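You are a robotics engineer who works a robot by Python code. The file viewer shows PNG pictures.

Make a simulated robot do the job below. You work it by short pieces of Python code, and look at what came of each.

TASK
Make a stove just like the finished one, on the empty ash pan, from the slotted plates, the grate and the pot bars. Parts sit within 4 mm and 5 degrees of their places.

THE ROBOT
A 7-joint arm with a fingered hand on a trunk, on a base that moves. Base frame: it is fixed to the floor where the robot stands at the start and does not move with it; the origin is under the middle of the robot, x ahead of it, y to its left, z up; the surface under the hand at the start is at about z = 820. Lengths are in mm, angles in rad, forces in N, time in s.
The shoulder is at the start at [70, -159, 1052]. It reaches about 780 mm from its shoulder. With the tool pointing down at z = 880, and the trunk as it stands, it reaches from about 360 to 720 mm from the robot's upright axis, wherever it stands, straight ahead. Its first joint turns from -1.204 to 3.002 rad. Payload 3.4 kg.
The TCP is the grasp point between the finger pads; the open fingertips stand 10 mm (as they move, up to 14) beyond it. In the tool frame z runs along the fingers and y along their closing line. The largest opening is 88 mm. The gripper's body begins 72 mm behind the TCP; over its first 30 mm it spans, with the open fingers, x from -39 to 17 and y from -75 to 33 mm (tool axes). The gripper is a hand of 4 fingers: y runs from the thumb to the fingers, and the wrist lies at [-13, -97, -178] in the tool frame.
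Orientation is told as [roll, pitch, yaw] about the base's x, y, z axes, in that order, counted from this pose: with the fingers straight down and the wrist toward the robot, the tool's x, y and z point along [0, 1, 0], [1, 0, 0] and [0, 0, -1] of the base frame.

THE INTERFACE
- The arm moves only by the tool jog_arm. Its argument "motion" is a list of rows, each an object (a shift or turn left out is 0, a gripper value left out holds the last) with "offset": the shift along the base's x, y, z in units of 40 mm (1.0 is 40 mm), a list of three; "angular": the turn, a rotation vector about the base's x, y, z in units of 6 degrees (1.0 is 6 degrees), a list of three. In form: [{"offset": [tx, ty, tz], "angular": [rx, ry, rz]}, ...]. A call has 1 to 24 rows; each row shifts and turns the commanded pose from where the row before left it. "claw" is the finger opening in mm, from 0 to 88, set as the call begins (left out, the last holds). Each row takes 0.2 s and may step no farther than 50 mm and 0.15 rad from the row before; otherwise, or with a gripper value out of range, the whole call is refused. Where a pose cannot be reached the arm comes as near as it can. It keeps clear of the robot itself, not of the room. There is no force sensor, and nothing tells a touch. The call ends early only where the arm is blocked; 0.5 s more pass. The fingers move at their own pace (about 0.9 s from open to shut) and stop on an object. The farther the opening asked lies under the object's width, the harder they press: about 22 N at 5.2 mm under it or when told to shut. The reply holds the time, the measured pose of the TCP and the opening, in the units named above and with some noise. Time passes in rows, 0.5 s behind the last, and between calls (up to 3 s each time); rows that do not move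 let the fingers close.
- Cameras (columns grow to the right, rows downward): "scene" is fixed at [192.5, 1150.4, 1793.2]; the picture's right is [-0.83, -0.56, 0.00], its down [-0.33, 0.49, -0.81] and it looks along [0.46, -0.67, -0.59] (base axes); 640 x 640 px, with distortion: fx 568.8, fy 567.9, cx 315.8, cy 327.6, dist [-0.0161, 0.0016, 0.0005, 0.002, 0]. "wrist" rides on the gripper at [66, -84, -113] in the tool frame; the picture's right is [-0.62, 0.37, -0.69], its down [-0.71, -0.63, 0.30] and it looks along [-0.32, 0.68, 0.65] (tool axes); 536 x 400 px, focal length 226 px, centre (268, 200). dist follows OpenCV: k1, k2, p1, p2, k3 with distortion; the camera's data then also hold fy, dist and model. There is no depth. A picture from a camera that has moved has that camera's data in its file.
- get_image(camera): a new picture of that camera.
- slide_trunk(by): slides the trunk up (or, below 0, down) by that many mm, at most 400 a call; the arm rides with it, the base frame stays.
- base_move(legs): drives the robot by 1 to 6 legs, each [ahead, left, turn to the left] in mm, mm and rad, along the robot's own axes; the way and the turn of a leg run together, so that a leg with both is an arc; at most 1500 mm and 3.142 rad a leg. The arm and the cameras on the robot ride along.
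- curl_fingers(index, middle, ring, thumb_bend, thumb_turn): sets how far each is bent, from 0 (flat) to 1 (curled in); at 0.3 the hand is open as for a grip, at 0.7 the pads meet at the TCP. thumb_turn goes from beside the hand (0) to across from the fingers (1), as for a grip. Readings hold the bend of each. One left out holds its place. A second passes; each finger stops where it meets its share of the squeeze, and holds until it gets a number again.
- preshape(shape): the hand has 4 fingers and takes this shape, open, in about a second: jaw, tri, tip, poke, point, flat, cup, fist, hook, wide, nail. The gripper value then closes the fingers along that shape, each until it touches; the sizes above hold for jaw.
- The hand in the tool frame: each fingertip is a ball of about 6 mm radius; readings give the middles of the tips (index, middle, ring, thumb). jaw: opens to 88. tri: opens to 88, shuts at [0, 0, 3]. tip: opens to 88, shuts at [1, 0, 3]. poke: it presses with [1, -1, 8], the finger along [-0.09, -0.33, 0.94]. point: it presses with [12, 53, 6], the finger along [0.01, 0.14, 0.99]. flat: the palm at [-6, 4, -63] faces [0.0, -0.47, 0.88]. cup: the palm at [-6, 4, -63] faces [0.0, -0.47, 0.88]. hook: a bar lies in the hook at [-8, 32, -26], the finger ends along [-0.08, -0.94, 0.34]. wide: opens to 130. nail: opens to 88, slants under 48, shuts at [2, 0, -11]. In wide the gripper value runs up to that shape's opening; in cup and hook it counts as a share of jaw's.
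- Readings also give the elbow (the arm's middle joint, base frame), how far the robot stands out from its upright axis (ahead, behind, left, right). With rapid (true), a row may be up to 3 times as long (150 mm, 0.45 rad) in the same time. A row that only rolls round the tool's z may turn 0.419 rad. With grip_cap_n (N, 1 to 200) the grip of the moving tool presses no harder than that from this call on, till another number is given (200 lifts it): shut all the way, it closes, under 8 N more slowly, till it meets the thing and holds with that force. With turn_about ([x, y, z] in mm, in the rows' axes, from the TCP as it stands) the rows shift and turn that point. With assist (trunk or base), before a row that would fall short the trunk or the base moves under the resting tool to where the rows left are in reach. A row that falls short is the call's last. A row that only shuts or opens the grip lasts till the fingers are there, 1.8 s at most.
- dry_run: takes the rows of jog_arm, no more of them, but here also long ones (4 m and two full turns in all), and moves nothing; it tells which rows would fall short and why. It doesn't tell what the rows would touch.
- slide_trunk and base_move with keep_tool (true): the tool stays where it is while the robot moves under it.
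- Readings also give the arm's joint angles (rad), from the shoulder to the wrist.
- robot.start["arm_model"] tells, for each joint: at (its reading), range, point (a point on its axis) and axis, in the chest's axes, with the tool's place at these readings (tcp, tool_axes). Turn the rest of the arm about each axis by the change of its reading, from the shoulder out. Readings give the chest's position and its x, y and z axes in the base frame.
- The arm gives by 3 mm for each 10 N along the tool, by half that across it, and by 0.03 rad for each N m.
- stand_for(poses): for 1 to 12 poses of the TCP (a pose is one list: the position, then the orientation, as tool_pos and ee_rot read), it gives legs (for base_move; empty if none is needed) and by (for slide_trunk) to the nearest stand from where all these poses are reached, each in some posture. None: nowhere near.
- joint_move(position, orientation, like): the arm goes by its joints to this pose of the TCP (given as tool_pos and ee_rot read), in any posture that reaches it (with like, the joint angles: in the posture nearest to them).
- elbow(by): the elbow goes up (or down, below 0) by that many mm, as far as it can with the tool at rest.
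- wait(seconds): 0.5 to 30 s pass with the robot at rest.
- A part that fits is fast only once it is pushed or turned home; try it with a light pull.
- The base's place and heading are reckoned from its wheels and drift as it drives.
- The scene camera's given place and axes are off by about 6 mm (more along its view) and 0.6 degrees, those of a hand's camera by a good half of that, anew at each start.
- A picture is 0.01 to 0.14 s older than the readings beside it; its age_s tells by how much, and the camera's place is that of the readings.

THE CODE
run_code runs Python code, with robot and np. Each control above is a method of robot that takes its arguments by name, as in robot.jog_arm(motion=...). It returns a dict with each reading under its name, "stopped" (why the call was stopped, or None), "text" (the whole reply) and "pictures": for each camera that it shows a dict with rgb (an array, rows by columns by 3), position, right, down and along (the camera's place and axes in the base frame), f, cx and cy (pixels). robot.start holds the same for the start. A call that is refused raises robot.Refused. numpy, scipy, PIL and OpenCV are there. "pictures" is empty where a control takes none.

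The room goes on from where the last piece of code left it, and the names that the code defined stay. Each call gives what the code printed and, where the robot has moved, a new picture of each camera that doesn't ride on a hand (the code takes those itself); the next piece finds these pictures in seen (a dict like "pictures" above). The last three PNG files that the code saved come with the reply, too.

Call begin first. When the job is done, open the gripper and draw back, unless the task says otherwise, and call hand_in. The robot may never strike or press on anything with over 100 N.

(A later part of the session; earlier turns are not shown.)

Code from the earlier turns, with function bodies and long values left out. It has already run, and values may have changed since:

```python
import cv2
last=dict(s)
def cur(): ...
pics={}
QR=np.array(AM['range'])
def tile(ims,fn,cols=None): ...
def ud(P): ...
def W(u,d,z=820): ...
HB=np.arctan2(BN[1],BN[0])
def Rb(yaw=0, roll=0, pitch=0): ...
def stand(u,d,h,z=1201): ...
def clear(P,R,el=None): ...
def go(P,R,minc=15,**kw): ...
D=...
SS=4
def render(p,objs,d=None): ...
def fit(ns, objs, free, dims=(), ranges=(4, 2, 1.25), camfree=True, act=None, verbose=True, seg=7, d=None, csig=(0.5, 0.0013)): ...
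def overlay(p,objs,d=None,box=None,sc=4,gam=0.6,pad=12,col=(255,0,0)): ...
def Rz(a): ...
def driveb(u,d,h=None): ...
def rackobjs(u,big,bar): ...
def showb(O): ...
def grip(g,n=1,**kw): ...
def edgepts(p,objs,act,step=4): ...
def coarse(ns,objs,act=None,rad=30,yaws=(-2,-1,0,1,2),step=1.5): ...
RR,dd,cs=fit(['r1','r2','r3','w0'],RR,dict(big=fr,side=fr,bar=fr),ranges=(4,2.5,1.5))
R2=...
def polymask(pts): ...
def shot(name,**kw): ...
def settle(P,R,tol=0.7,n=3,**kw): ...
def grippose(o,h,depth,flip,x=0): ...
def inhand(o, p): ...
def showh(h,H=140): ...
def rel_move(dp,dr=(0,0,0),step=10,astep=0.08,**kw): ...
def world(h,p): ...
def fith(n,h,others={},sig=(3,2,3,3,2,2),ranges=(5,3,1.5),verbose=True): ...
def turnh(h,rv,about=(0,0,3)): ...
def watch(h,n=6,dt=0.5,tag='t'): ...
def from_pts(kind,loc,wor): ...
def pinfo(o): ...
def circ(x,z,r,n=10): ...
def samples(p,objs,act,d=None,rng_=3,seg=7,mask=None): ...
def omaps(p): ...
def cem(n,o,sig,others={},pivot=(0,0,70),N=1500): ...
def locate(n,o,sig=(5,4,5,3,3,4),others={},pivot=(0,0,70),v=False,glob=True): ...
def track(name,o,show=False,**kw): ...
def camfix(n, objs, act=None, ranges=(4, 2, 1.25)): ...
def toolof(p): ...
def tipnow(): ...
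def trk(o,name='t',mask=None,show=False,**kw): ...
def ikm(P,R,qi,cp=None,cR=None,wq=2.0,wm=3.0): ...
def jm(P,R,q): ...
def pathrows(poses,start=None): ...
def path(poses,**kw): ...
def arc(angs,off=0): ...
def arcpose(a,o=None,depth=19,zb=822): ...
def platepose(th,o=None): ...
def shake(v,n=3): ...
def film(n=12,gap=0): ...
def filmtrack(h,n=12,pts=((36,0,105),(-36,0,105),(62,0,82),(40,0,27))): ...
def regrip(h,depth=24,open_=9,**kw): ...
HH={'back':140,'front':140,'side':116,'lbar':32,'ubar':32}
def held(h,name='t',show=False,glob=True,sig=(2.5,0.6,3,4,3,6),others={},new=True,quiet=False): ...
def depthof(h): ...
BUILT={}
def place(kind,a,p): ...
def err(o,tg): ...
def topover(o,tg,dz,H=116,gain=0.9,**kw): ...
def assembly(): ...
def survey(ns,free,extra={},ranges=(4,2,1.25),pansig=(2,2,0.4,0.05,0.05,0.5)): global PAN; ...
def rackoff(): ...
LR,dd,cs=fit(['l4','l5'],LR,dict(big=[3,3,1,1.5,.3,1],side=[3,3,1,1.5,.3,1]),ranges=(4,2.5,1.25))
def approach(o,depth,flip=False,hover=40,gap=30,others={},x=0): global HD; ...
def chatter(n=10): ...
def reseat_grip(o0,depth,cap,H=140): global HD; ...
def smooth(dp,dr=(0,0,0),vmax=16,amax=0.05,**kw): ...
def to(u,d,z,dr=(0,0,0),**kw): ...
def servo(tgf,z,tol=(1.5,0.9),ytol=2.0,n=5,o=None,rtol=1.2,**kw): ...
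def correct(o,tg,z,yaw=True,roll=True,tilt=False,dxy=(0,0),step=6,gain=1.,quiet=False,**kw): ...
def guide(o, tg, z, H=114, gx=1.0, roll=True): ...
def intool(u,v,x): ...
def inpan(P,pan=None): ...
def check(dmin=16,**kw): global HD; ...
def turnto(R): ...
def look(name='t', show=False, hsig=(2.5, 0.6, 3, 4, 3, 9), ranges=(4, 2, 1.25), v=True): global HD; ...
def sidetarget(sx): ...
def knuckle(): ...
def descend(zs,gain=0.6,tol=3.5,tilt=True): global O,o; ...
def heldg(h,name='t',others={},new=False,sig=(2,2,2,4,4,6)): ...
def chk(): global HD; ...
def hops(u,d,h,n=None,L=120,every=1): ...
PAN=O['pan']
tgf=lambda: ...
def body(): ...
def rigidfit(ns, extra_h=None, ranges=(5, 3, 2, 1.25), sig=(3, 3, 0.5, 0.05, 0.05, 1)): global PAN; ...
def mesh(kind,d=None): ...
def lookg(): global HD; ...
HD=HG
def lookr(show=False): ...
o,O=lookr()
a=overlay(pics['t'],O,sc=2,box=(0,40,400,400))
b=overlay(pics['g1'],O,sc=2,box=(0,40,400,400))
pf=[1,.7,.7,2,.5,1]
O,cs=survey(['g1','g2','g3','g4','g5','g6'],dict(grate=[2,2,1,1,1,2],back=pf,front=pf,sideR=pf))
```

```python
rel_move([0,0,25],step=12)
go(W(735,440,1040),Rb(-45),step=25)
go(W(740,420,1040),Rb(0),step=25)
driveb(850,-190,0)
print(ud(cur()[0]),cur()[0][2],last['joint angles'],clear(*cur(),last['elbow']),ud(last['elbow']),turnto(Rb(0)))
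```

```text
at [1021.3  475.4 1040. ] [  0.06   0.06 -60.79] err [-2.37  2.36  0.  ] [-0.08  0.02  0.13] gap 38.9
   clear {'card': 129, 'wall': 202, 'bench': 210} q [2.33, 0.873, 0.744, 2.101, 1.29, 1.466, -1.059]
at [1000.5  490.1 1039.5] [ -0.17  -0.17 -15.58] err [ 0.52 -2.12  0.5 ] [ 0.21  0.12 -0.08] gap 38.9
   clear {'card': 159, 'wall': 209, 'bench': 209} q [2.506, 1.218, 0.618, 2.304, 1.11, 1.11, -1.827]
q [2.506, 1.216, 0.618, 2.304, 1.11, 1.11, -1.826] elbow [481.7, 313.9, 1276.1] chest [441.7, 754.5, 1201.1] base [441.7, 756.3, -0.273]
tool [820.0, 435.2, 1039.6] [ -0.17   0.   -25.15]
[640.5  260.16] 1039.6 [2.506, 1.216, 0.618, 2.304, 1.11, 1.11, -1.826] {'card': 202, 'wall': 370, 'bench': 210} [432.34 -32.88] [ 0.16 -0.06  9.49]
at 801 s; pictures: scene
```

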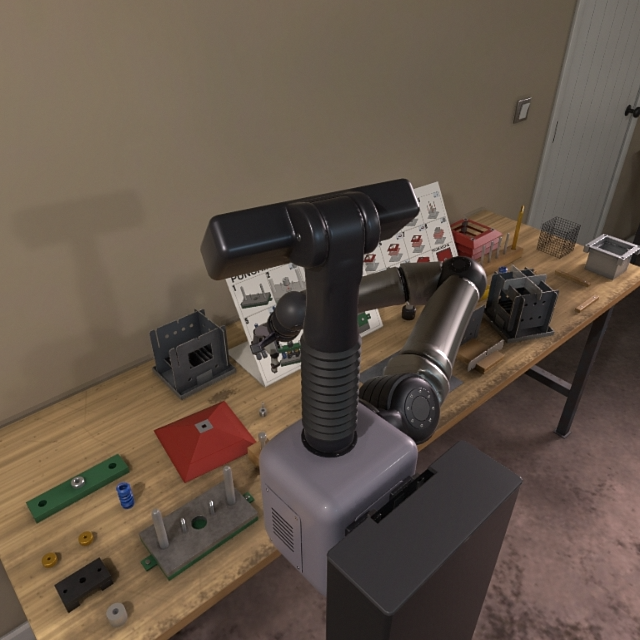

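```python
q=last['joint angles']
for s in [(200,-260,0),(200,-300,0),(240,-280,0),(240,-330,0)]:
    cp,cR=stand(*s)
    for t in [(42,158,923),(42,158,1060),(42,84,845),(42,84,1000)]:
        qq,e,el=ikm(W(*t),Rb(0),q,cp,cR);print(s,t,qq.round(2),round(e,1),ud(el).round(),el[2].round())
print(QR)
```

```text
(200, -260, 0) (42, 158, 923) [ 2.06  1.09  0.62  2.36  0.6   0.96 -1.5 ] 0.2 [-197.  -51.] 1250.0
(200, -260, 0) (42, 158, 1060) [ 2.39  1.23  0.86  2.42  1.17  1.17 -1.89] 0.2 [-214.  -99.] 1272.0
(200, -260, 0) (42, 84, 845) [ 1.73  1.11  0.55  2.43  0.12  1.07 -1.24] 0.2 [-202.  -51.] 1199.0
(200, -260, 0) (42, 84, 1000) [ 2.37  1.28  0.66  2.51  1.09  1.13 -1.85] 38.9 [-221. -107.] 1255.0
(200, -300, 0) (42, 158, 923) [ 2.03  0.99  0.67  2.21  0.69  0.88 -1.54] 0.1 [-182.  -70.] 1256.0
(200, -300, 0) (42, 158, 1060) [ 2.38  1.1   0.81  2.27  1.21  1.06 -1.91] 0.2 [-198. -116.] 1293.0
(200, -300, 0) (42, 84, 845) [ 1.74  1.05  0.62  2.32  0.24  0.99 -1.28] 0.2 [-192.  -75.] 1205.0
(200, -300, 0) (42, 84, 1000) [ 2.37  1.24  0.63  2.51  0.95  1.1  -1.74] 9.3 [-217. -140.] 1262.0
(240, -280, 0) (42, 158, 923) [ 2.14  1.19  0.55  2.27  0.66  0.85 -1.68] 0.2 [-171.  -97.] 1245.0
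(240, -280, 0) (42, 158, 1060) [ 2.39  1.34  0.84  2.33  1.19  1.14 -2.09] 0.2 [-185. -139.] 1250.0
(240, -280, 0) (42, 84, 845) [ 1.84  1.27  0.49  2.36  0.17  0.9  -1.4 ] 0.2 [-180. -110.] 1204.0
(240, -280, 0) (42, 84, 1000) [ 2.38  1.58  0.68  2.51  1.01  1.18 -2.1 ] 19.2 [-198. -183.] 1198.0
(240, -330, 0) (42, 158, 923) [ 2.06  1.04  0.63  2.07  0.78  0.75 -1.71] 0.1 [-150. -112.] 1255.0
(240, -330, 0) (42, 158, 1060) [ 2.38  1.15  0.78  2.13  1.26  1.   -2.1 ] 0.1 [-165. -154.] 1284.0
(240, -330, 0) (42, 84, 845) [ 1.81  1.14  0.6   2.2   0.31  0.82 -1.42] 0.1 [-166. -128.] 1210.0
(240, -330, 0) (42, 84, 1000) [ 2.38  1.4   0.63  2.42  0.95  1.07 -1.97] 0.2 [-191. -199.] 1232.0
[[-1.15  2.97]
 [-0.4   2.57]
 [-2.57  2.57]
 [ 0.03  2.51]
 [-2.86  2.86]
 [-2.01  2.01]
 [-3.    3.  ]]
at 801 s; pictures: none, as the robot has not moved
```

```python
driveb(220,-300,0)
print(ud(cur()[0]),cur()[0][2])
grip(70)
go(W(42,150,1020),Rb(0),step=20);shot('r1',save=False)
go(W(0,110,1000),Rb(0),step=20);shot('r2',save=False)
go(W(60,200,1000),Rb(0),step=20);shot('r3',save=False)
g=dict(side=(RR['side'][0],RR['side'][1],np.r_[RR['side'][2][:2],826.8]),bar=(RR['bar'][0],RR['bar'][1],np.r_[RR['bar'][2][:2],826.8]))
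g=coarse(['r1','r2','r3'],g,rad=36,yaws=(-3,-2,-1,0,1,2,3))
R3,dd,cs=fit(['r1','r2','r3'],g,dict(side=[3,3,2,3,1,2],bar=[3,3,2,3,1,2]),ranges=(6,4,2,1.25));showb(R3)
tile([overlay(cs[i],R3,sc=2,box=(0,60,536,400)) for i in(0,1)],'o.png',1)
```

```text
q [2.506, 1.215, 0.618, 2.304, 1.11, 1.11, -1.824] elbow [192.3, -269.6, 1276.2] chest [159.6, 169.6, 1200.2] base [158.7, 171.7, -0.282]
tool [534.2, -153.6, 1038.8] [ -0.17  -0.06 -25.73]
[ -3.68 143.91] 1038.8
gap 70.4 bend [0.39, 0.39, 0.95, 0.37, 0.99] tips [[7.1, 40.2, 3.2], [-6.9, 40.5, 2.9], [-20.6, -5.4, -47.0], [0.5, -42.0, 3.3]]
at [ 552.8 -111.4 1019.2] [ -0.29   0.06 -15.76] err [-0.25  0.11  0.8 ] [ 0.26 -0.13  0.09] gap 70.4
   clear {'card': 281, 'wall': 478, 'bench': 189} q [2.386, 1.052, 0.654, 2.283, 1.073, 0.958, -1.792]
at [ 503.5 -140.  1000. ] [  0.    -0.06 -15.93] err [-0.81 -0.94  0.  ] [0.02 0.06 0.27] gap 70.4
   clear {'card': 318, 'wall': 517, 'bench': 170} q [2.519, 1.386, 0.492, 2.417, 0.963, 1.038, -1.972]
at [ 604.7 -106.3 1001. ] [  0.23  -0.06 -15.47] err [ 0.86 -1.16 -1.  ] [-0.21  0.12 -0.19] gap 70.4
   clear {'card': 226, 'wall': 429, 'bench': 171} q [2.234, 0.869, 0.705, 2.084, 1.07, 0.84, -1.745]
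coarse [ 0.  -4.5  0. ] -2 score 430.0 next 323.0
n [123, 173, 80] med 0.1 inl 0.92
   side d [ 0.94 -1.37  0.02 -0.81 -0.78  0.16] sd [0.39 0.37 0.48 0.08 0.12 0.07]
   bar d [-0.15  2.64  1.13  5.74  0.16  0.11] sd [0.91 0.38 0.67 0.18 0.51 0.07]
side [ 37.16 157.75] 826.7 [ 2.26  0.01 -1.73]
bar [42.86 88.31] 828.0 [ 6.76  0.28 -1.67]
at 812 s; pictures: scene, o.png
```

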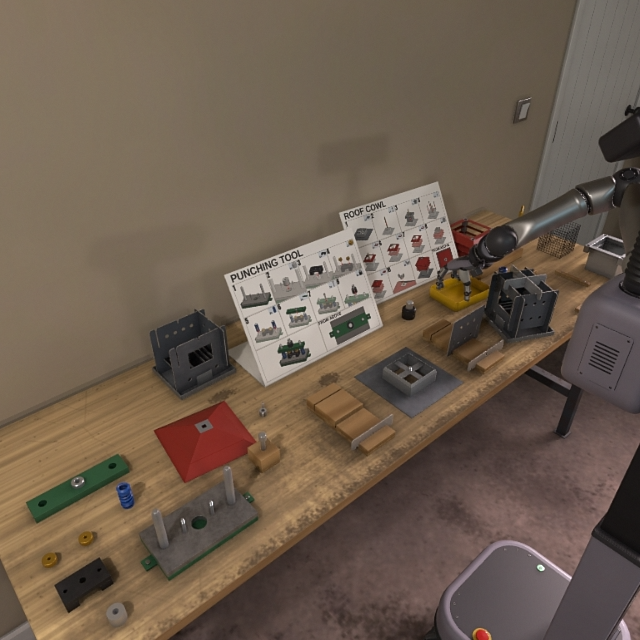

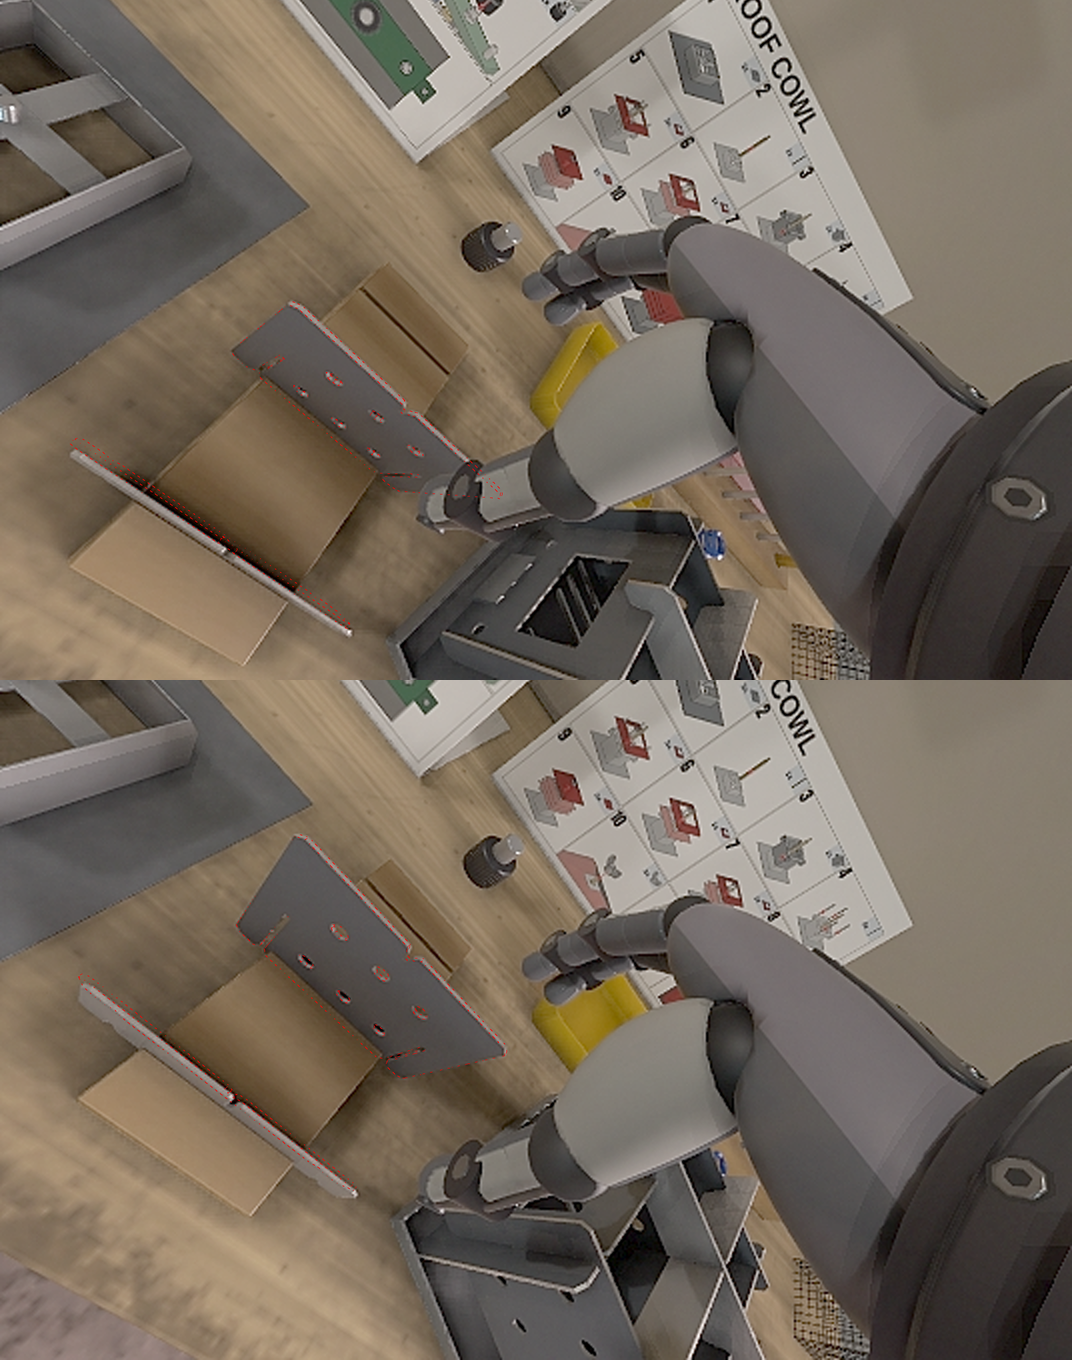

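```python
os_=approach(R3['side'],20,gap=24)
p=pics['t'];overlay(p,dict(h=os_),sc=2,box=(0,60,536,400)).save('o.png');print(last['fingertips'],ud(cur()[0]),cur()[0][2])
```

```text
gap 24.6 bend [0.63, 0.62, 0.96, 0.59, 1.0] tips [[7.6, 15.3, 1.9], [-7.5, 15.7, 1.4], [-20.6, -5.4, -47.0], [1.5, -13.6, 0.7]]
at [ 553.6 -116.4  972.7] [  0.17  -2.18 -17.07] err [-0.54  0.09 -0.08] [-0.18 -0.03 -0.33] gap 26.0
   clear {'card': 274, 'wall': 478, 'bench': 142} q [2.241, 1.059, 0.614, 2.285, 0.803, 0.915, -1.62]
at [ 553.7 -118.9  926.5] [  0.    -2.52 -17.53] err [1.09 2.05 0.15] [0.09 0.25 0.14] gap 26.0
  [fit side: 92 of 108] grip point in tool [1.58 0.04 1.67]
  [fit side: 99 of 112] grip point in tool [ 0.24 -0.84 -1.12]
[[6.4, 16.7, 3.0], [-7.1, 17.8, 3.1], [-21.5, -6.1, -46.4], [-0.3, -18.2, 1.8]] [ 36.49 155.29] 923.1
at 818 s; pictures: scene, o.png
```

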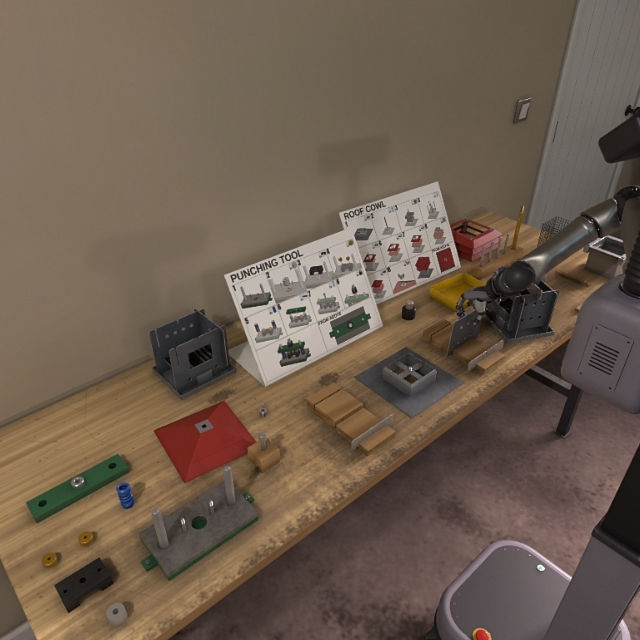

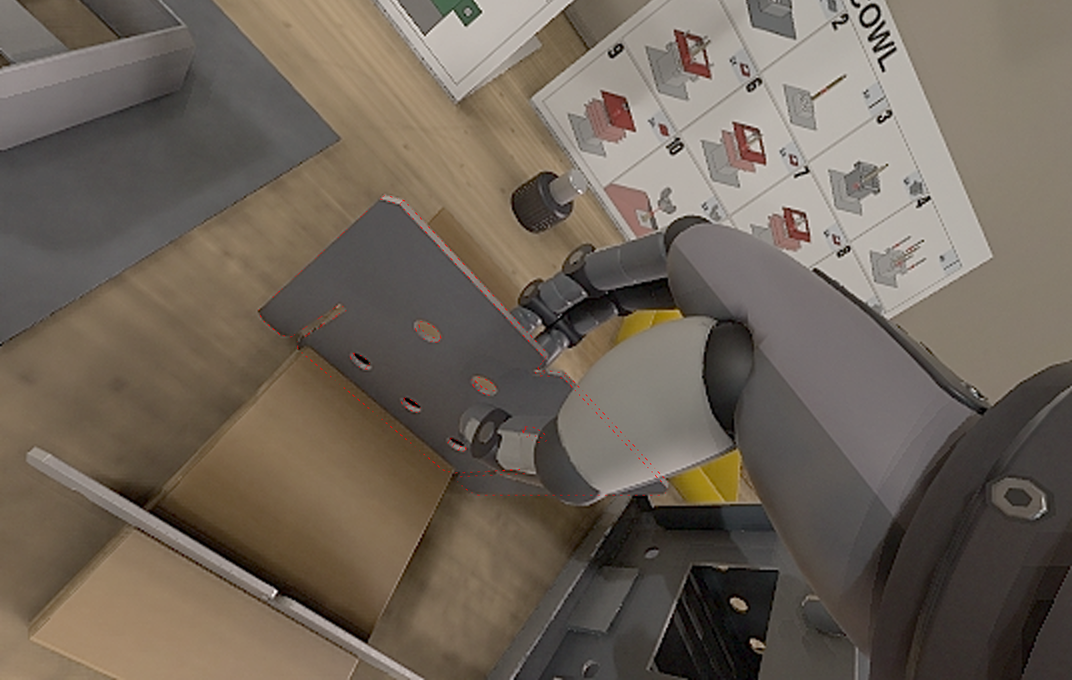

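```python
grip(0,grip_cap_n=11)
HD=held(HD)
up=os_[1][:,2]
rel_move(up*8,step=3);HD=held(HD)
rel_move(up*14,step=4);HD=held(HD)
overlay(pics['t'],dict(h=world(HD,pics['t'])),sc=2,box=(0,60,536,400)).save('o.png')
```

```text
gap 0.3 bend [0.71, 0.71, 0.96, 0.69, 1.0] tips [[7.3, 3.9, 3.0], [-8.2, 3.4, 2.8], [-20.7, -5.6, -47.3], [0.1, -7.3, 2.1]]
  [fit side: 88 of 138] t 819.7 grip x,y,depth [-0.3  1.9 27.4] rot [-2.9  0.   0. ] foot z 830.7 [ 8.3  4.1  2.6 -5.9  2.5  3.8  1.1 -5.9  2.5]
  [fit side: 138 of 149] t 821.4 grip x,y,depth [ 0.3  0.2 23.6] rot [-1.3  0.2  0.3] foot z 836.0 [ 6.6  3.6  1.7 -5.2  3.   3.3  0.9 -7.   2.2]
  [fit side: 156 of 177] t 823.0 grip x,y,depth [ 0.1  0.2 23.3] rot [ 5.  -3.4 12.5] foot z 849.9 [ 7.8  5.   2.7 -5.7  1.6  3.2  1.5 -6.1  1.8]
at 823 s; pictures: scene, o.png
```

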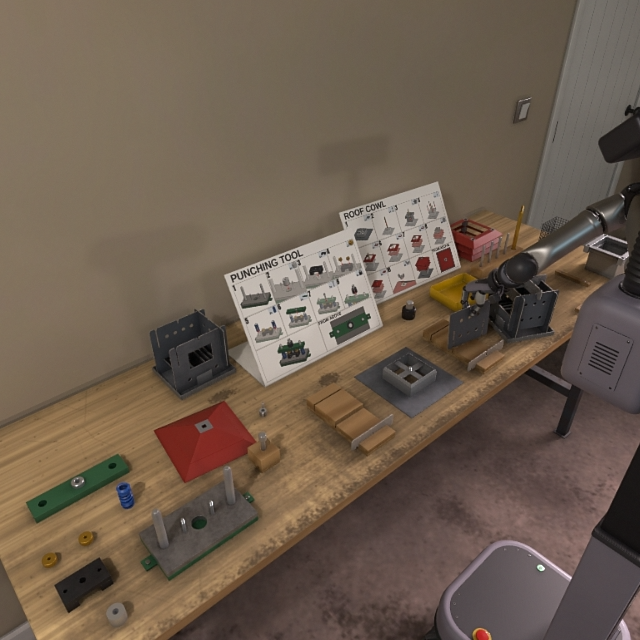

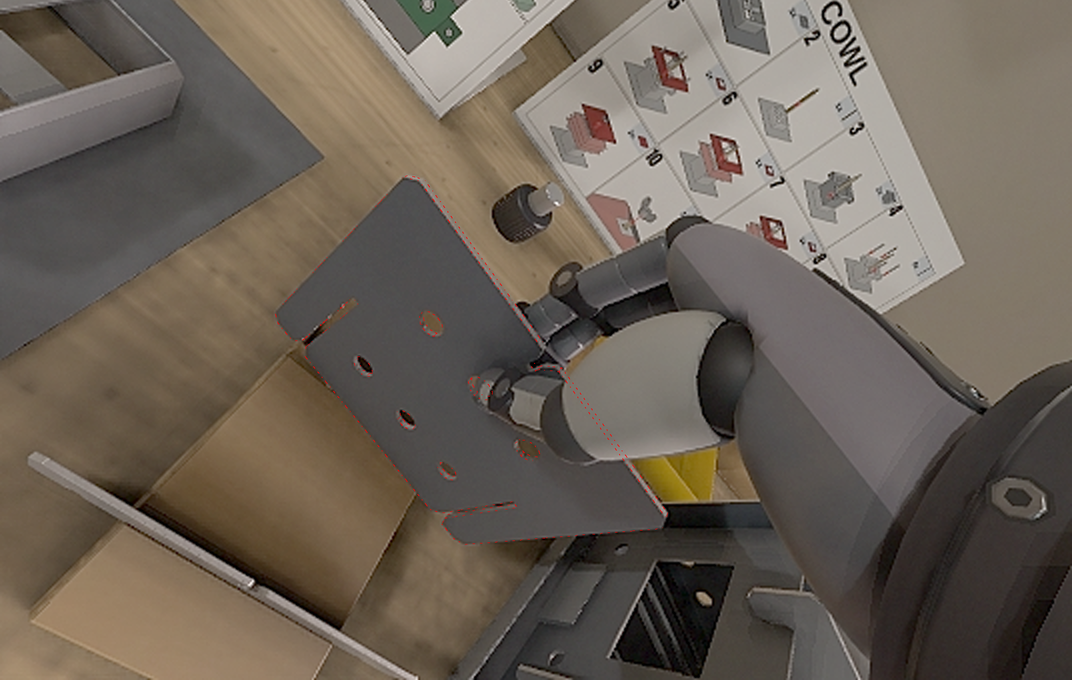

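```python
DMIN=17
smooth([0,0,55]);chk()
smooth([0,0,50]);chk()
hops(460,-240,0)
overlay(pics['t'],dict(h=world(HD,pics['t'])),sc=2,box=(0,60,536,400)).save('o.png')
```

```text
[fit side: 164 of 173] t 825.6 grip x,y,depth [ 0.5  0.  23.2] rot [ 4.1 -3.3  8.9] foot z 904.7 
      tool [ 37.73 153.8 ] 1000.8 base [ 208.17 -305.63]
  [fit side: 160 of 167] t 827.9 grip x,y,depth [ 1.   0.5 23. ] rot [ 4.8 -4.4  5.5] foot z 954.2 
      tool [ 37.73 154.52] 1050.1 base [ 208.17 -305.63]
  [fit side: 143 of 170] t 830.1 grip x,y,depth [-0.1  0.6 23.5] rot [ 4.7 -1.5  5.5] foot z 953.8 
      tool [121.85 176.33] 1049.4 base [ 291.84 -284.32]
  [fit side: 154 of 170] t 832.1 grip x,y,depth [-0.1  0.5 23.3] rot [ 5.  -1.7  5.6] foot z 954.5 
      tool [208.45 198.48] 1050.0 base [ 378.71 -258.61]
  [fit side: 147 of 165] t 834.1 grip x,y,depth [ 0.   0.3 23.2] rot [ 4.  -0.8 10.2] foot z 953.8 
      tool [286.46 217.01] 1050.6 base [ 458.22 -244.75]
at 834 s; pictures: scene, o.png
```

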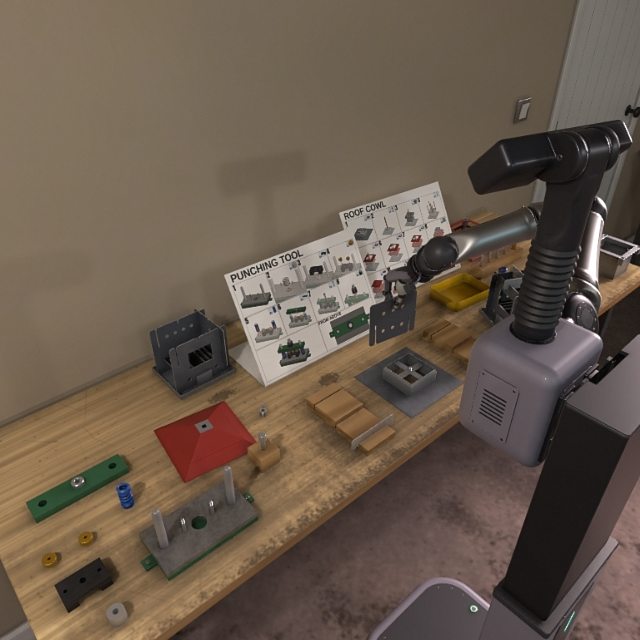

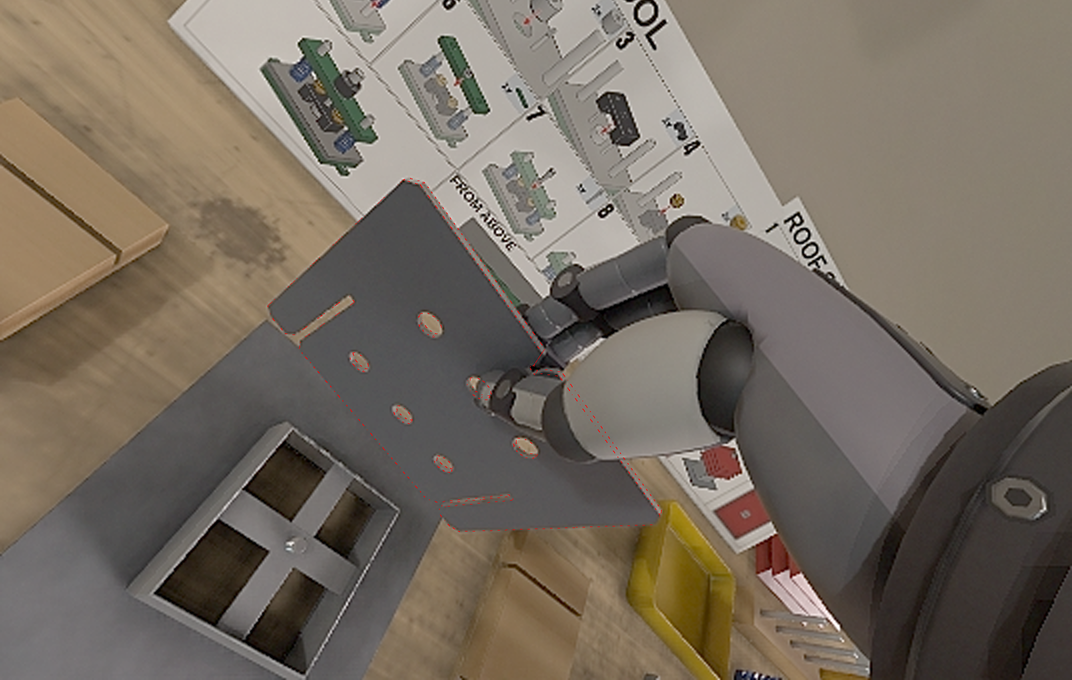

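```python
hops(870,-170,0)
q=last['joint angles']
for s in [(874,-57,10),(900,-57,10),(900,-80,5),(930,-70,10)]:
    cp,cR=stand(*s)
    for t,y in [((710,581,1090),-90),((710,581,940),-90),((710,450,1085),-90),((710,400,1085),-45)]:
        qq,e,el=ikm(W(*t),Rb(y),[2.04,.6,.8,1.44,1.6,1.68,-.8],cp,cR);print(s,t,qq.round(2),round(e,1),ud(el).round(),el[2].round(),clear(W(*t),Rb(y),el))
```

```text
[fit side: 156 of 173] t 836.4 grip x,y,depth [-0.3  0.3 22.5] rot [ 3.9 -2.3 12.5] foot z 953.3 
      tool [386.31 235.65] 1050.1 base [ 560.52 -221.09]
  [fit side: 154 of 172] t 838.5 grip x,y,depth [ 0.4  0.  22.8] rot [ 4.2 -2.3 10.4] foot z 954.6 
      tool [490.86 248.82] 1051.0 base [ 664.55 -214.21]
  [fit side: 151 of 168] t 840.6 grip x,y,depth [ 0.4  0.  22.9] rot [ 4.2 -2.3 10.4] foot z 953.8 
      tool [597.14 275.95] 1050.0 base [ 772.6  -183.74]
  [fit side: 164 of 178] t 842.6 grip x,y,depth [ 0.4 -0.  22.7] rot [ 4.3 -2.3 10.5] foot z 954.0 
      tool [699.36 288.94] 1051.0 base [ 869.89 -167.19]
(874, -57, 10) (710, 581, 1090) [ 2.12  0.23  0.4   0.91  2.06  1.55 -1.14] 0.1 [723. 293.] 1323.0 {'card': 100, 'wall': 16, 'bench': 260}
(874, -57, 10) (710, 581, 940) [ 1.76  0.33  0.67  0.88  1.74  1.45 -0.94] 0.1 [706. 318.] 1232.0 {'card': 104, 'wall': 16, 'bench': 110}
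(874, -57, 10) (710, 450, 1085) [ 2.5   0.49  0.46  1.75  1.91  1.54 -0.7 ] 0.1 [642. 230.] 1388.0 {'card': 130, 'wall': 147, 'bench': 255}
(874, -57, 10) (710, 400, 1085) [ 2.5   1.08  0.77  2.27  1.32  1.64 -1.15] 0.2 [515. 184.] 1309.0 {'card': 147, 'wall': 245, 'bench': 255}
(900, -57, 10) (710, 581, 1090) [ 2.13  0.29  0.41  0.94  2.01  1.53 -1.15] 0.1 [730. 291.] 1324.0 {'card': 100, 'wall': 16, 'bench': 260}
(900, -57, 10) (710, 581, 940) [ 1.77  0.4   0.69  0.92  1.69  1.44 -0.96] 0.1 [713. 315.] 1232.0 {'card': 104, 'wall': 16, 'bench': 110}
(900, -57, 10) (710, 450, 1085) [ 2.52  0.57  0.44  1.77  1.86  1.54 -0.73] 0.1 [647. 223.] 1384.0 {'card': 130, 'wall': 147, 'bench': 255}
(900, -57, 10) (710, 400, 1085) [ 2.49  1.22  0.81  2.28  1.25  1.69 -1.25] 0.3 [521. 169.] 1282.0 {'card': 147, 'wall': 245, 'bench': 255}
(900, -80, 5) (710, 581, 1090) [ 1.88  0.11  0.58  0.44  1.93  1.65 -1.35] 1.2 [758. 278.] 1263.0 {'card': 100, 'wall': 16, 'bench': 260}
(900, -80, 5) (710, 581, 940) [ 1.56  0.13  0.8   0.39  1.68  1.49 -1.21] 1.5 [758. 283.] 1179.0 {'card': 104, 'wall': 16, 'bench': 110}
(900, -80, 5) (710, 450, 1085) [ 2.41  0.4   0.48  1.58  1.93  1.5  -0.82] 0.0 [670. 206.] 1380.0 {'card': 130, 'wall': 147, 'bench': 255}
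(900, -80, 5) (710, 400, 1085) [ 2.44  0.98  0.79  2.13  1.32  1.52 -1.25] 0.2 [541. 149.] 1321.0 {'card': 147, 'wall': 245, 'bench': 255}
(930, -70, 10) (710, 581, 1090) [ 2.08  0.33  0.43  0.83  1.97  1.53 -1.24] 0.1 [751. 283.] 1309.0 {'card': 100, 'wall': 16, 'bench': 260}
(930, -70, 10) (710, 581, 940) [ 1.72  0.42  0.73  0.8   1.65  1.43 -1.06] 0.1 [737. 302.] 1219.0 {'card': 104, 'wall': 16, 'bench': 110}
(930, -70, 10) (710, 450, 1085) [ 2.52  0.62  0.4   1.72  1.8   1.54 -0.8 ] 0.1 [663. 208.] 1376.0 {'card': 130, 'wall': 147, 'bench': 255}
(930, -70, 10) (710, 400, 1085) [ 2.45  1.32  0.85  2.23  1.17  1.7  -1.39] 0.2 [538. 143.] 1259.0 {'card': 147, 'wall': 245, 'bench': 255}
at 843 s; pictures: scene
```

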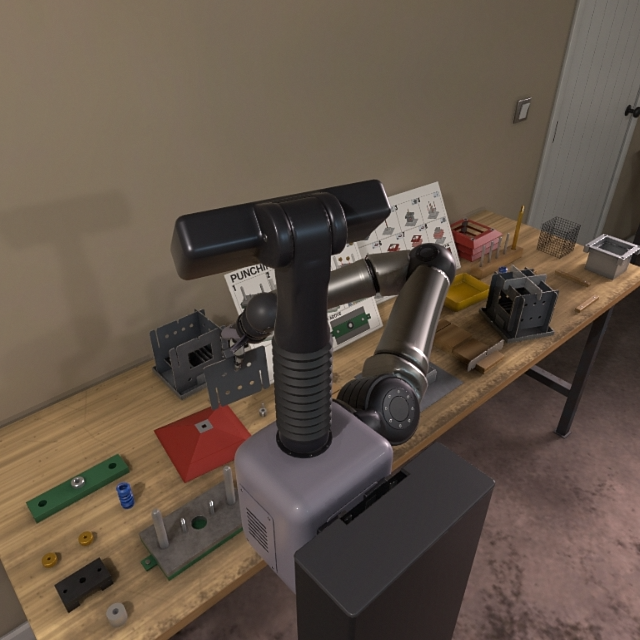

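```python
smooth([0,0,35]);chk()
hops(874,-57,10,n=2)
print(turnto(Rb(0)))
to(740,420,1088,dr=(0,0,-45));chk();print(last['joint angles'],clear(*cur(),last['elbow']))
shot('a1',save=False)
to(720,450,1088,dr=(0,0,-44));chk();print(last['joint angles'],clear(*cur(),last['elbow']))
shot('a2',save=False)
overlay(pics['t'],dict(assembly(),h=world(HD,pics['t'])),sc=2,box=(0,0,536,400)).save('o.png')
```

```text
[fit side: 166 of 184] t 844.5 grip x,y,depth [ 0.2  0.  23. ] rot [ 3.7 -2.6 11.9] foot z 989.7 
      tool [699.43 291.41] 1086.6 base [ 869.89 -167.19]
  [fit side: 157 of 175] t 846.6 grip x,y,depth [ 0.2  0.1 23. ] rot [ 3.8 -2.5 12.5] foot z 989.3 
      tool [742.74 358.83] 1085.3 base [ 871.16 -113.01]
  [fit side: 167 of 178] t 848.8 grip x,y,depth [ 0.4  0.1 23. ] rot [ 4.5 -2.5 13.4] foot z 989.4 
      tool [794.94 426.46] 1086.0 base [875.43 -58.53]
[ 0.82  2.06 -8.89]
  [fit side: 152 of 169] t 854.5 grip x,y,depth [ 0.3  0.3 23.2] rot [ 4.3 -2.5 13.3] foot z 991.6 
      tool [740.59 418.95] 1088.7 base [875.43 -58.53]
[2.569, 0.918, 0.682, 2.239, 1.339, 1.473, -1.19] {'card': 161, 'wall': 223, 'bench': 258}
  [fit side: 156 of 175] t 860.5 grip x,y,depth [ 0.3  0.1 22.9] rot [ 4.4 -2.7 13.4] foot z 991.1 
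      tool [718.19 452.04] 1088.1 base [875.43 -58.53]
[2.379, 0.67, 0.719, 1.817, 1.662, 1.717, -0.737] {'card': 134, 'wall': 160, 'bench': 258}
at 861 s; pictures: scene, o.png
```

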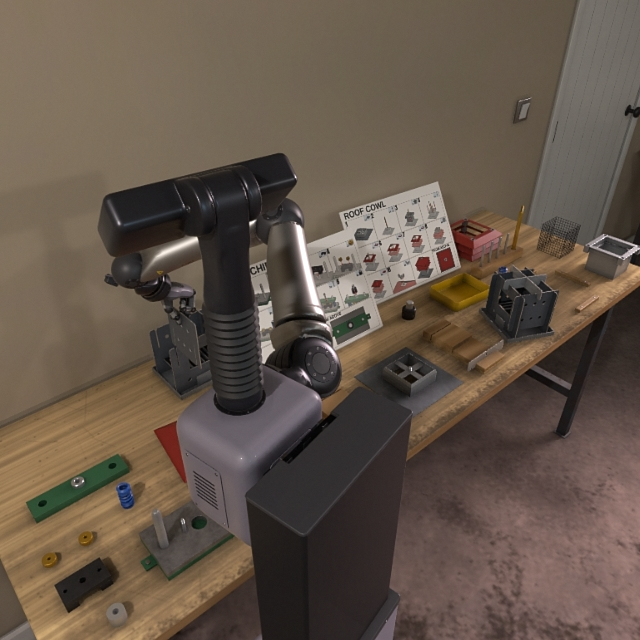

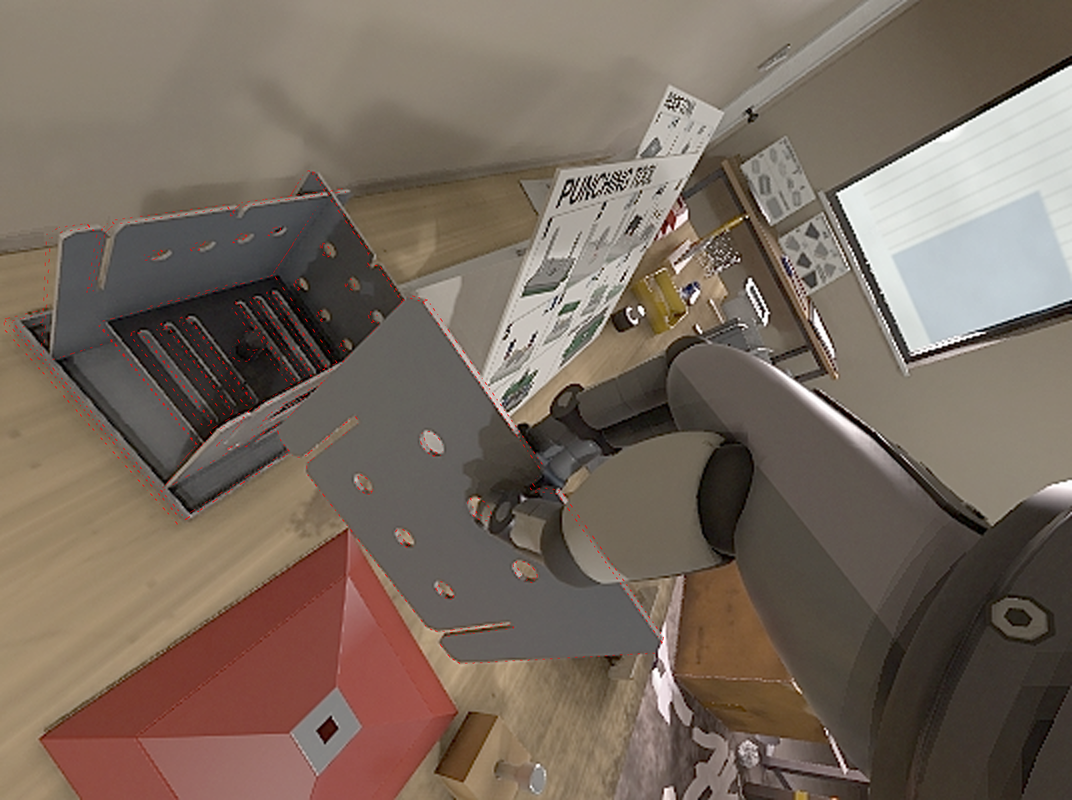

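```python
def relocate(ns,rad=21):
    global PAN
    A=assembly();ms=[]
    for n in ns:
        p=pics[n];ID,_=render(p,[world(HD,p)]);m=cv2.dilate((ID[SS//2::SS,SS//2::SS]>0).astype(np.uint8),np.ones((5,5),np.uint8));p['mask']=p['mask']&((1-m)*255).astype(np.uint8)
    PAN=coarse(ns,A,rad=rad,yaws=(-2,-1,0,1,2))['pan'];return rigidfit(ns,None)
to(715,500,1088);chk();shot('a3',save=False)
cs=relocate(['a1','a2','a3'])
tgf=lambda: sidetarget(-1)
o,O=look();err(o,tgf());print(inpan(tgf()[2]),ud(tgf()[2]))
overlay(pics['t'],O,sc=2,box=(0,0,536,400)).save('o.png')
```

```text
[fit side: 155 of 176] t 863.8 grip x,y,depth [ 0.3  0.4 23.2] rot [ 4.3 -2.5 13.3] foot z 991.1 
      tool [717.9  499.17] 1087.7 base [875.43 -58.53]
coarse [-1.5 -4.5  0. ] 0 score 1471.0 next 1075.0
n [104, 472, 359] med 0.12 inl 0.88
   a d [-1.44 -1.21  0.19 -0.02  0.04  0.01] sd [0.38 0.4  0.28 0.04 0.04 0.06]
pan [1128.76  352.95  820.1 ] [644.65 579.7 ] -107.08
  [fit side: 157 of 174] t 864.8 grip x,y,depth [ 0.3  0.3 23.1] rot [ 4.3 -2.5 13.2] foot z 991.0 
      cam shift [-0.1  0.   0. ]      vs target: foot [ 86.2 -13.6 144.9] tilt,roll,yaw [-1.7 -2.9 -1.8]
[-62.37   0.24  26.  ] [706.98 581.46]
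at 865 s; pictures: scene, o.png
```

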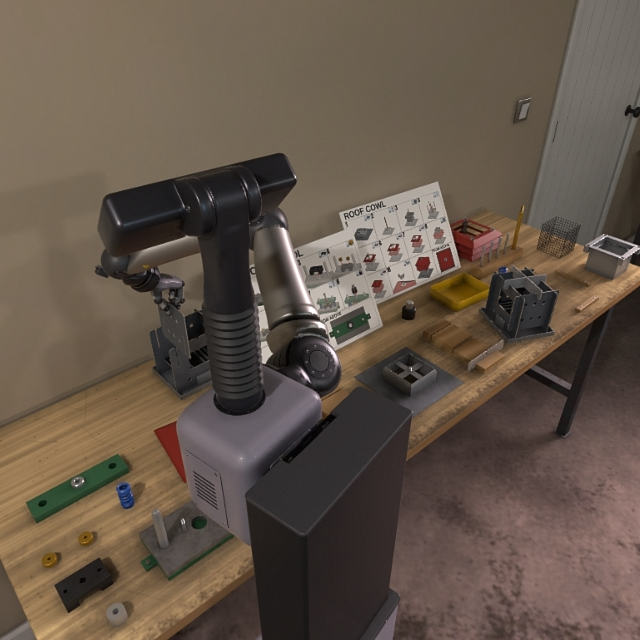

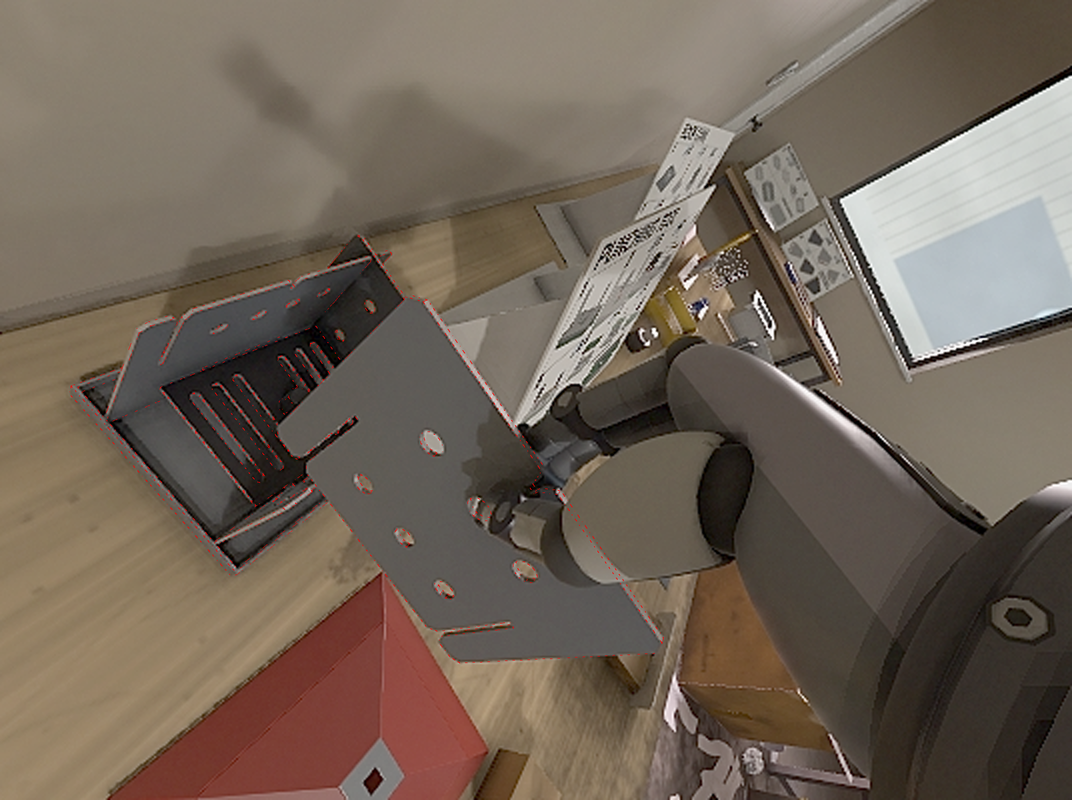

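```python
correct(o,tgf(),140,tilt=True,dxy=(30,0),step=8);o,O=look();err(o,tgf());print(clear(*cur(),last['elbow']),last['joint angles'])
correct(o,tgf(),132,tilt=True,step=6);o,O=look();err(o,tgf());print(clear(*cur(),last['elbow']),last['joint angles'])
ok,o=servo(tgf,122,o=o);print(ok)
o,O=look();err(o,tgf())
overlay(pics['t'],O,sc=3,box=(30,110,360,400)).save('o.png')
```

```text
[fit side: 152 of 170] t 867.2 grip x,y,depth [ 0.3  0.2 23. ] rot [ 4.6 -2.9 13.3] foot z 986.9 
      cam shift [-0.5 -0.5  0.3]      vs target: foot [ 31.4   0.7 141.1] tilt,roll,yaw [-0.3 -0.7 -0.3]
{'card': 93, 'wall': 70, 'bench': 254} [2.196, 0.527, 0.714, 1.374, 1.587, 1.607, -0.981]
  [fit side: 138 of 167] t 869.3 grip x,y,depth [ 0.2  0.2 22.8] rot [ 5.  -3.1 13.3] foot z 977.3 
      cam shift [-0.8 -0.6 -0.6]      vs target: foot [ -1.1  -1.  130.6] tilt,roll,yaw [-0.5 -0.2  0.1]
{'card': 95, 'wall': 39, 'bench': 243} [2.103, 0.461, 0.721, 1.194, 1.578, 1.562, -1.052]
      vs target: foot [ -1.1  -1.  130.6] tilt,roll,yaw [-0.5 -0.2  0.1]
  [fit side: 141 of 172] t 870.5 grip x,y,depth [ 0.3  0.2 22.9] rot [ 4.9 -3.2 13.3] foot z 968.9 
      cam shift [-1.1 -0.7 -0.7]      vs target: foot [ -0.4   0.4 122.2] tilt,roll,yaw [-0.1  0.   0.1]
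True
  [fit side: 142 of 170] t 871.0 grip x,y,depth [ 0.2  0.2 22.9] rot [ 4.8 -3.3 13.2] foot z 969.4 
      cam shift [-0.3 -0.3 -1.2]      vs target: foot [  0.5   1.  122.1] tilt,roll,yaw [ 0.1 -0.1  0.2]
at 871 s; pictures: scene, o.png
```

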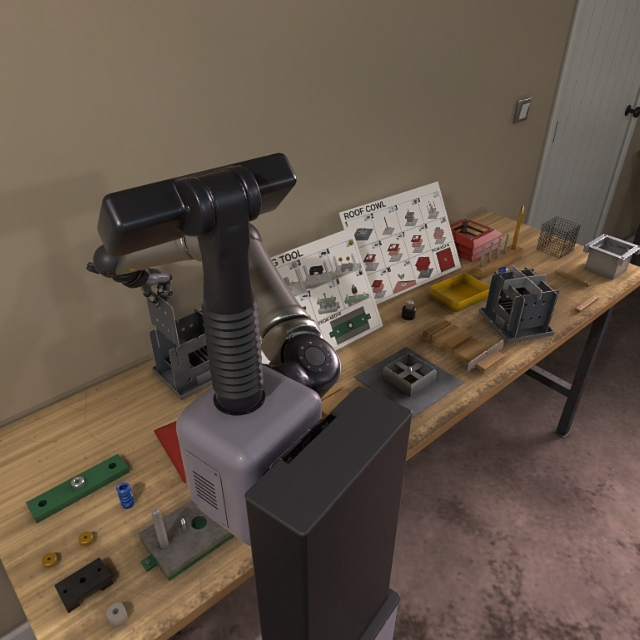

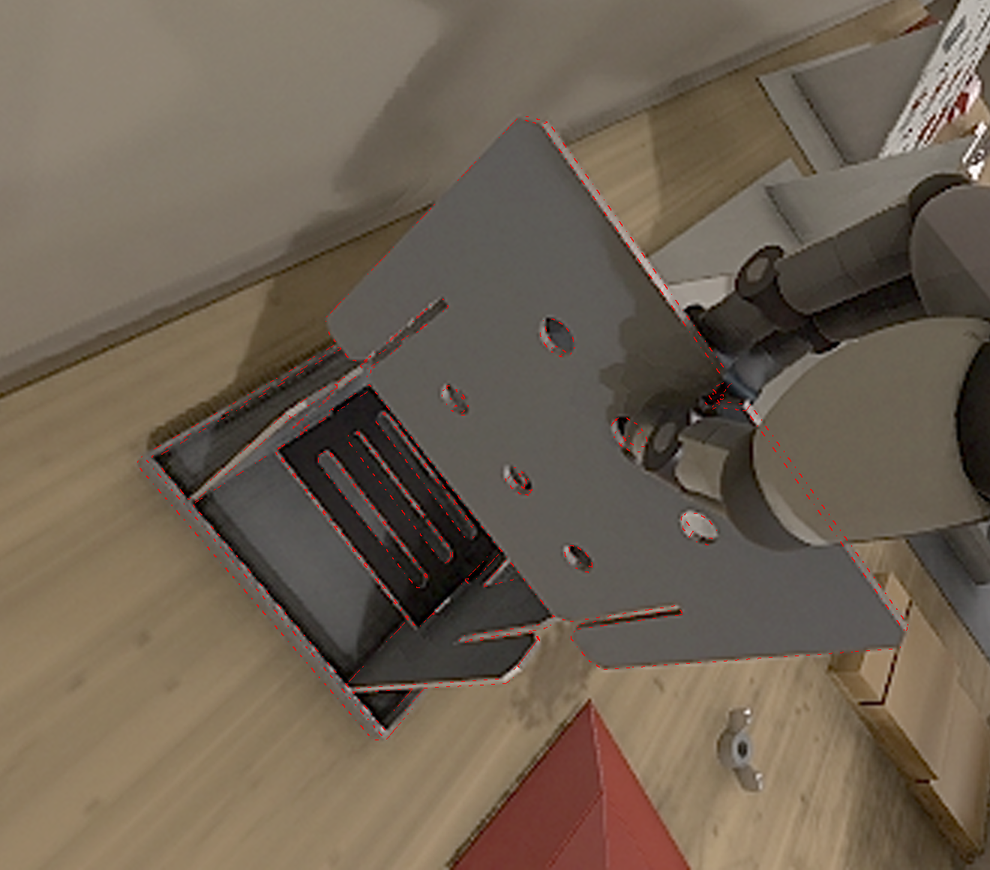

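```python
ok=descend((113,104,90,75,66),gain=0.8);print(ok,clear(*cur(),last['elbow']))
overlay(pics['t'],O,sc=3,box=(30,110,360,400)).save('o.png')
```

```text
[fit side: 147 of 174] t 872.6 grip x,y,depth [ 0.3  0.2 22.9] rot [ 4.9 -3.3 13.3] foot z 959.7 
      cam shift [-0.6 -0.7 -0. ]      vs target: foot [ -0.4   0.3 113.6] tilt,roll,yaw [-0.1 -0.1  0.1]
  [fit side: 153 of 175] t 874.2 grip x,y,depth [ 0.3  0.2 23. ] rot [ 4.9 -3.4 13.3] foot z 950.0 
      cam shift [-0.4  0.6  0. ]      vs target: foot [  0.3  -0.6 103.9] tilt,roll,yaw [-0.  -0.1  0.2]
  [fit side: 134 of 163] t 876.1 grip x,y,depth [ 0.2  0.2 22.9] rot [ 4.8 -3.3 13.2] foot z 935.7 
      cam shift [-0.9  0.3 -0.6]      vs target: foot [ 0.9 -0.5 89.3] tilt,roll,yaw [ 0.1 -0.1 -0.2]
  [fit side: 135 of 160] t 877.9 grip x,y,depth [ 0.3  0.2 22.9] rot [ 4.9 -3.4 13.3] foot z 922.0 
      cam shift [ 0.4 -0.3 -0.5]      vs target: foot [ 0.   0.2 75.6] tilt,roll,yaw [ 0.  -0.3 -0.3]
  [fit side: 129 of 151] t 879.5 grip x,y,depth [ 0.3  0.1 22.8] rot [ 4.9 -3.4 13.3] foot z 912.1 
      cam shift [ 0.2  0.4 -1.1]      vs target: foot [-0.9 -0.2 65.3] tilt,roll,yaw [-0.2  0.2  0. ]
True {'card': 88, 'wall': 42, 'bench': 179}
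at 880 s; pictures: scene, o.png
```

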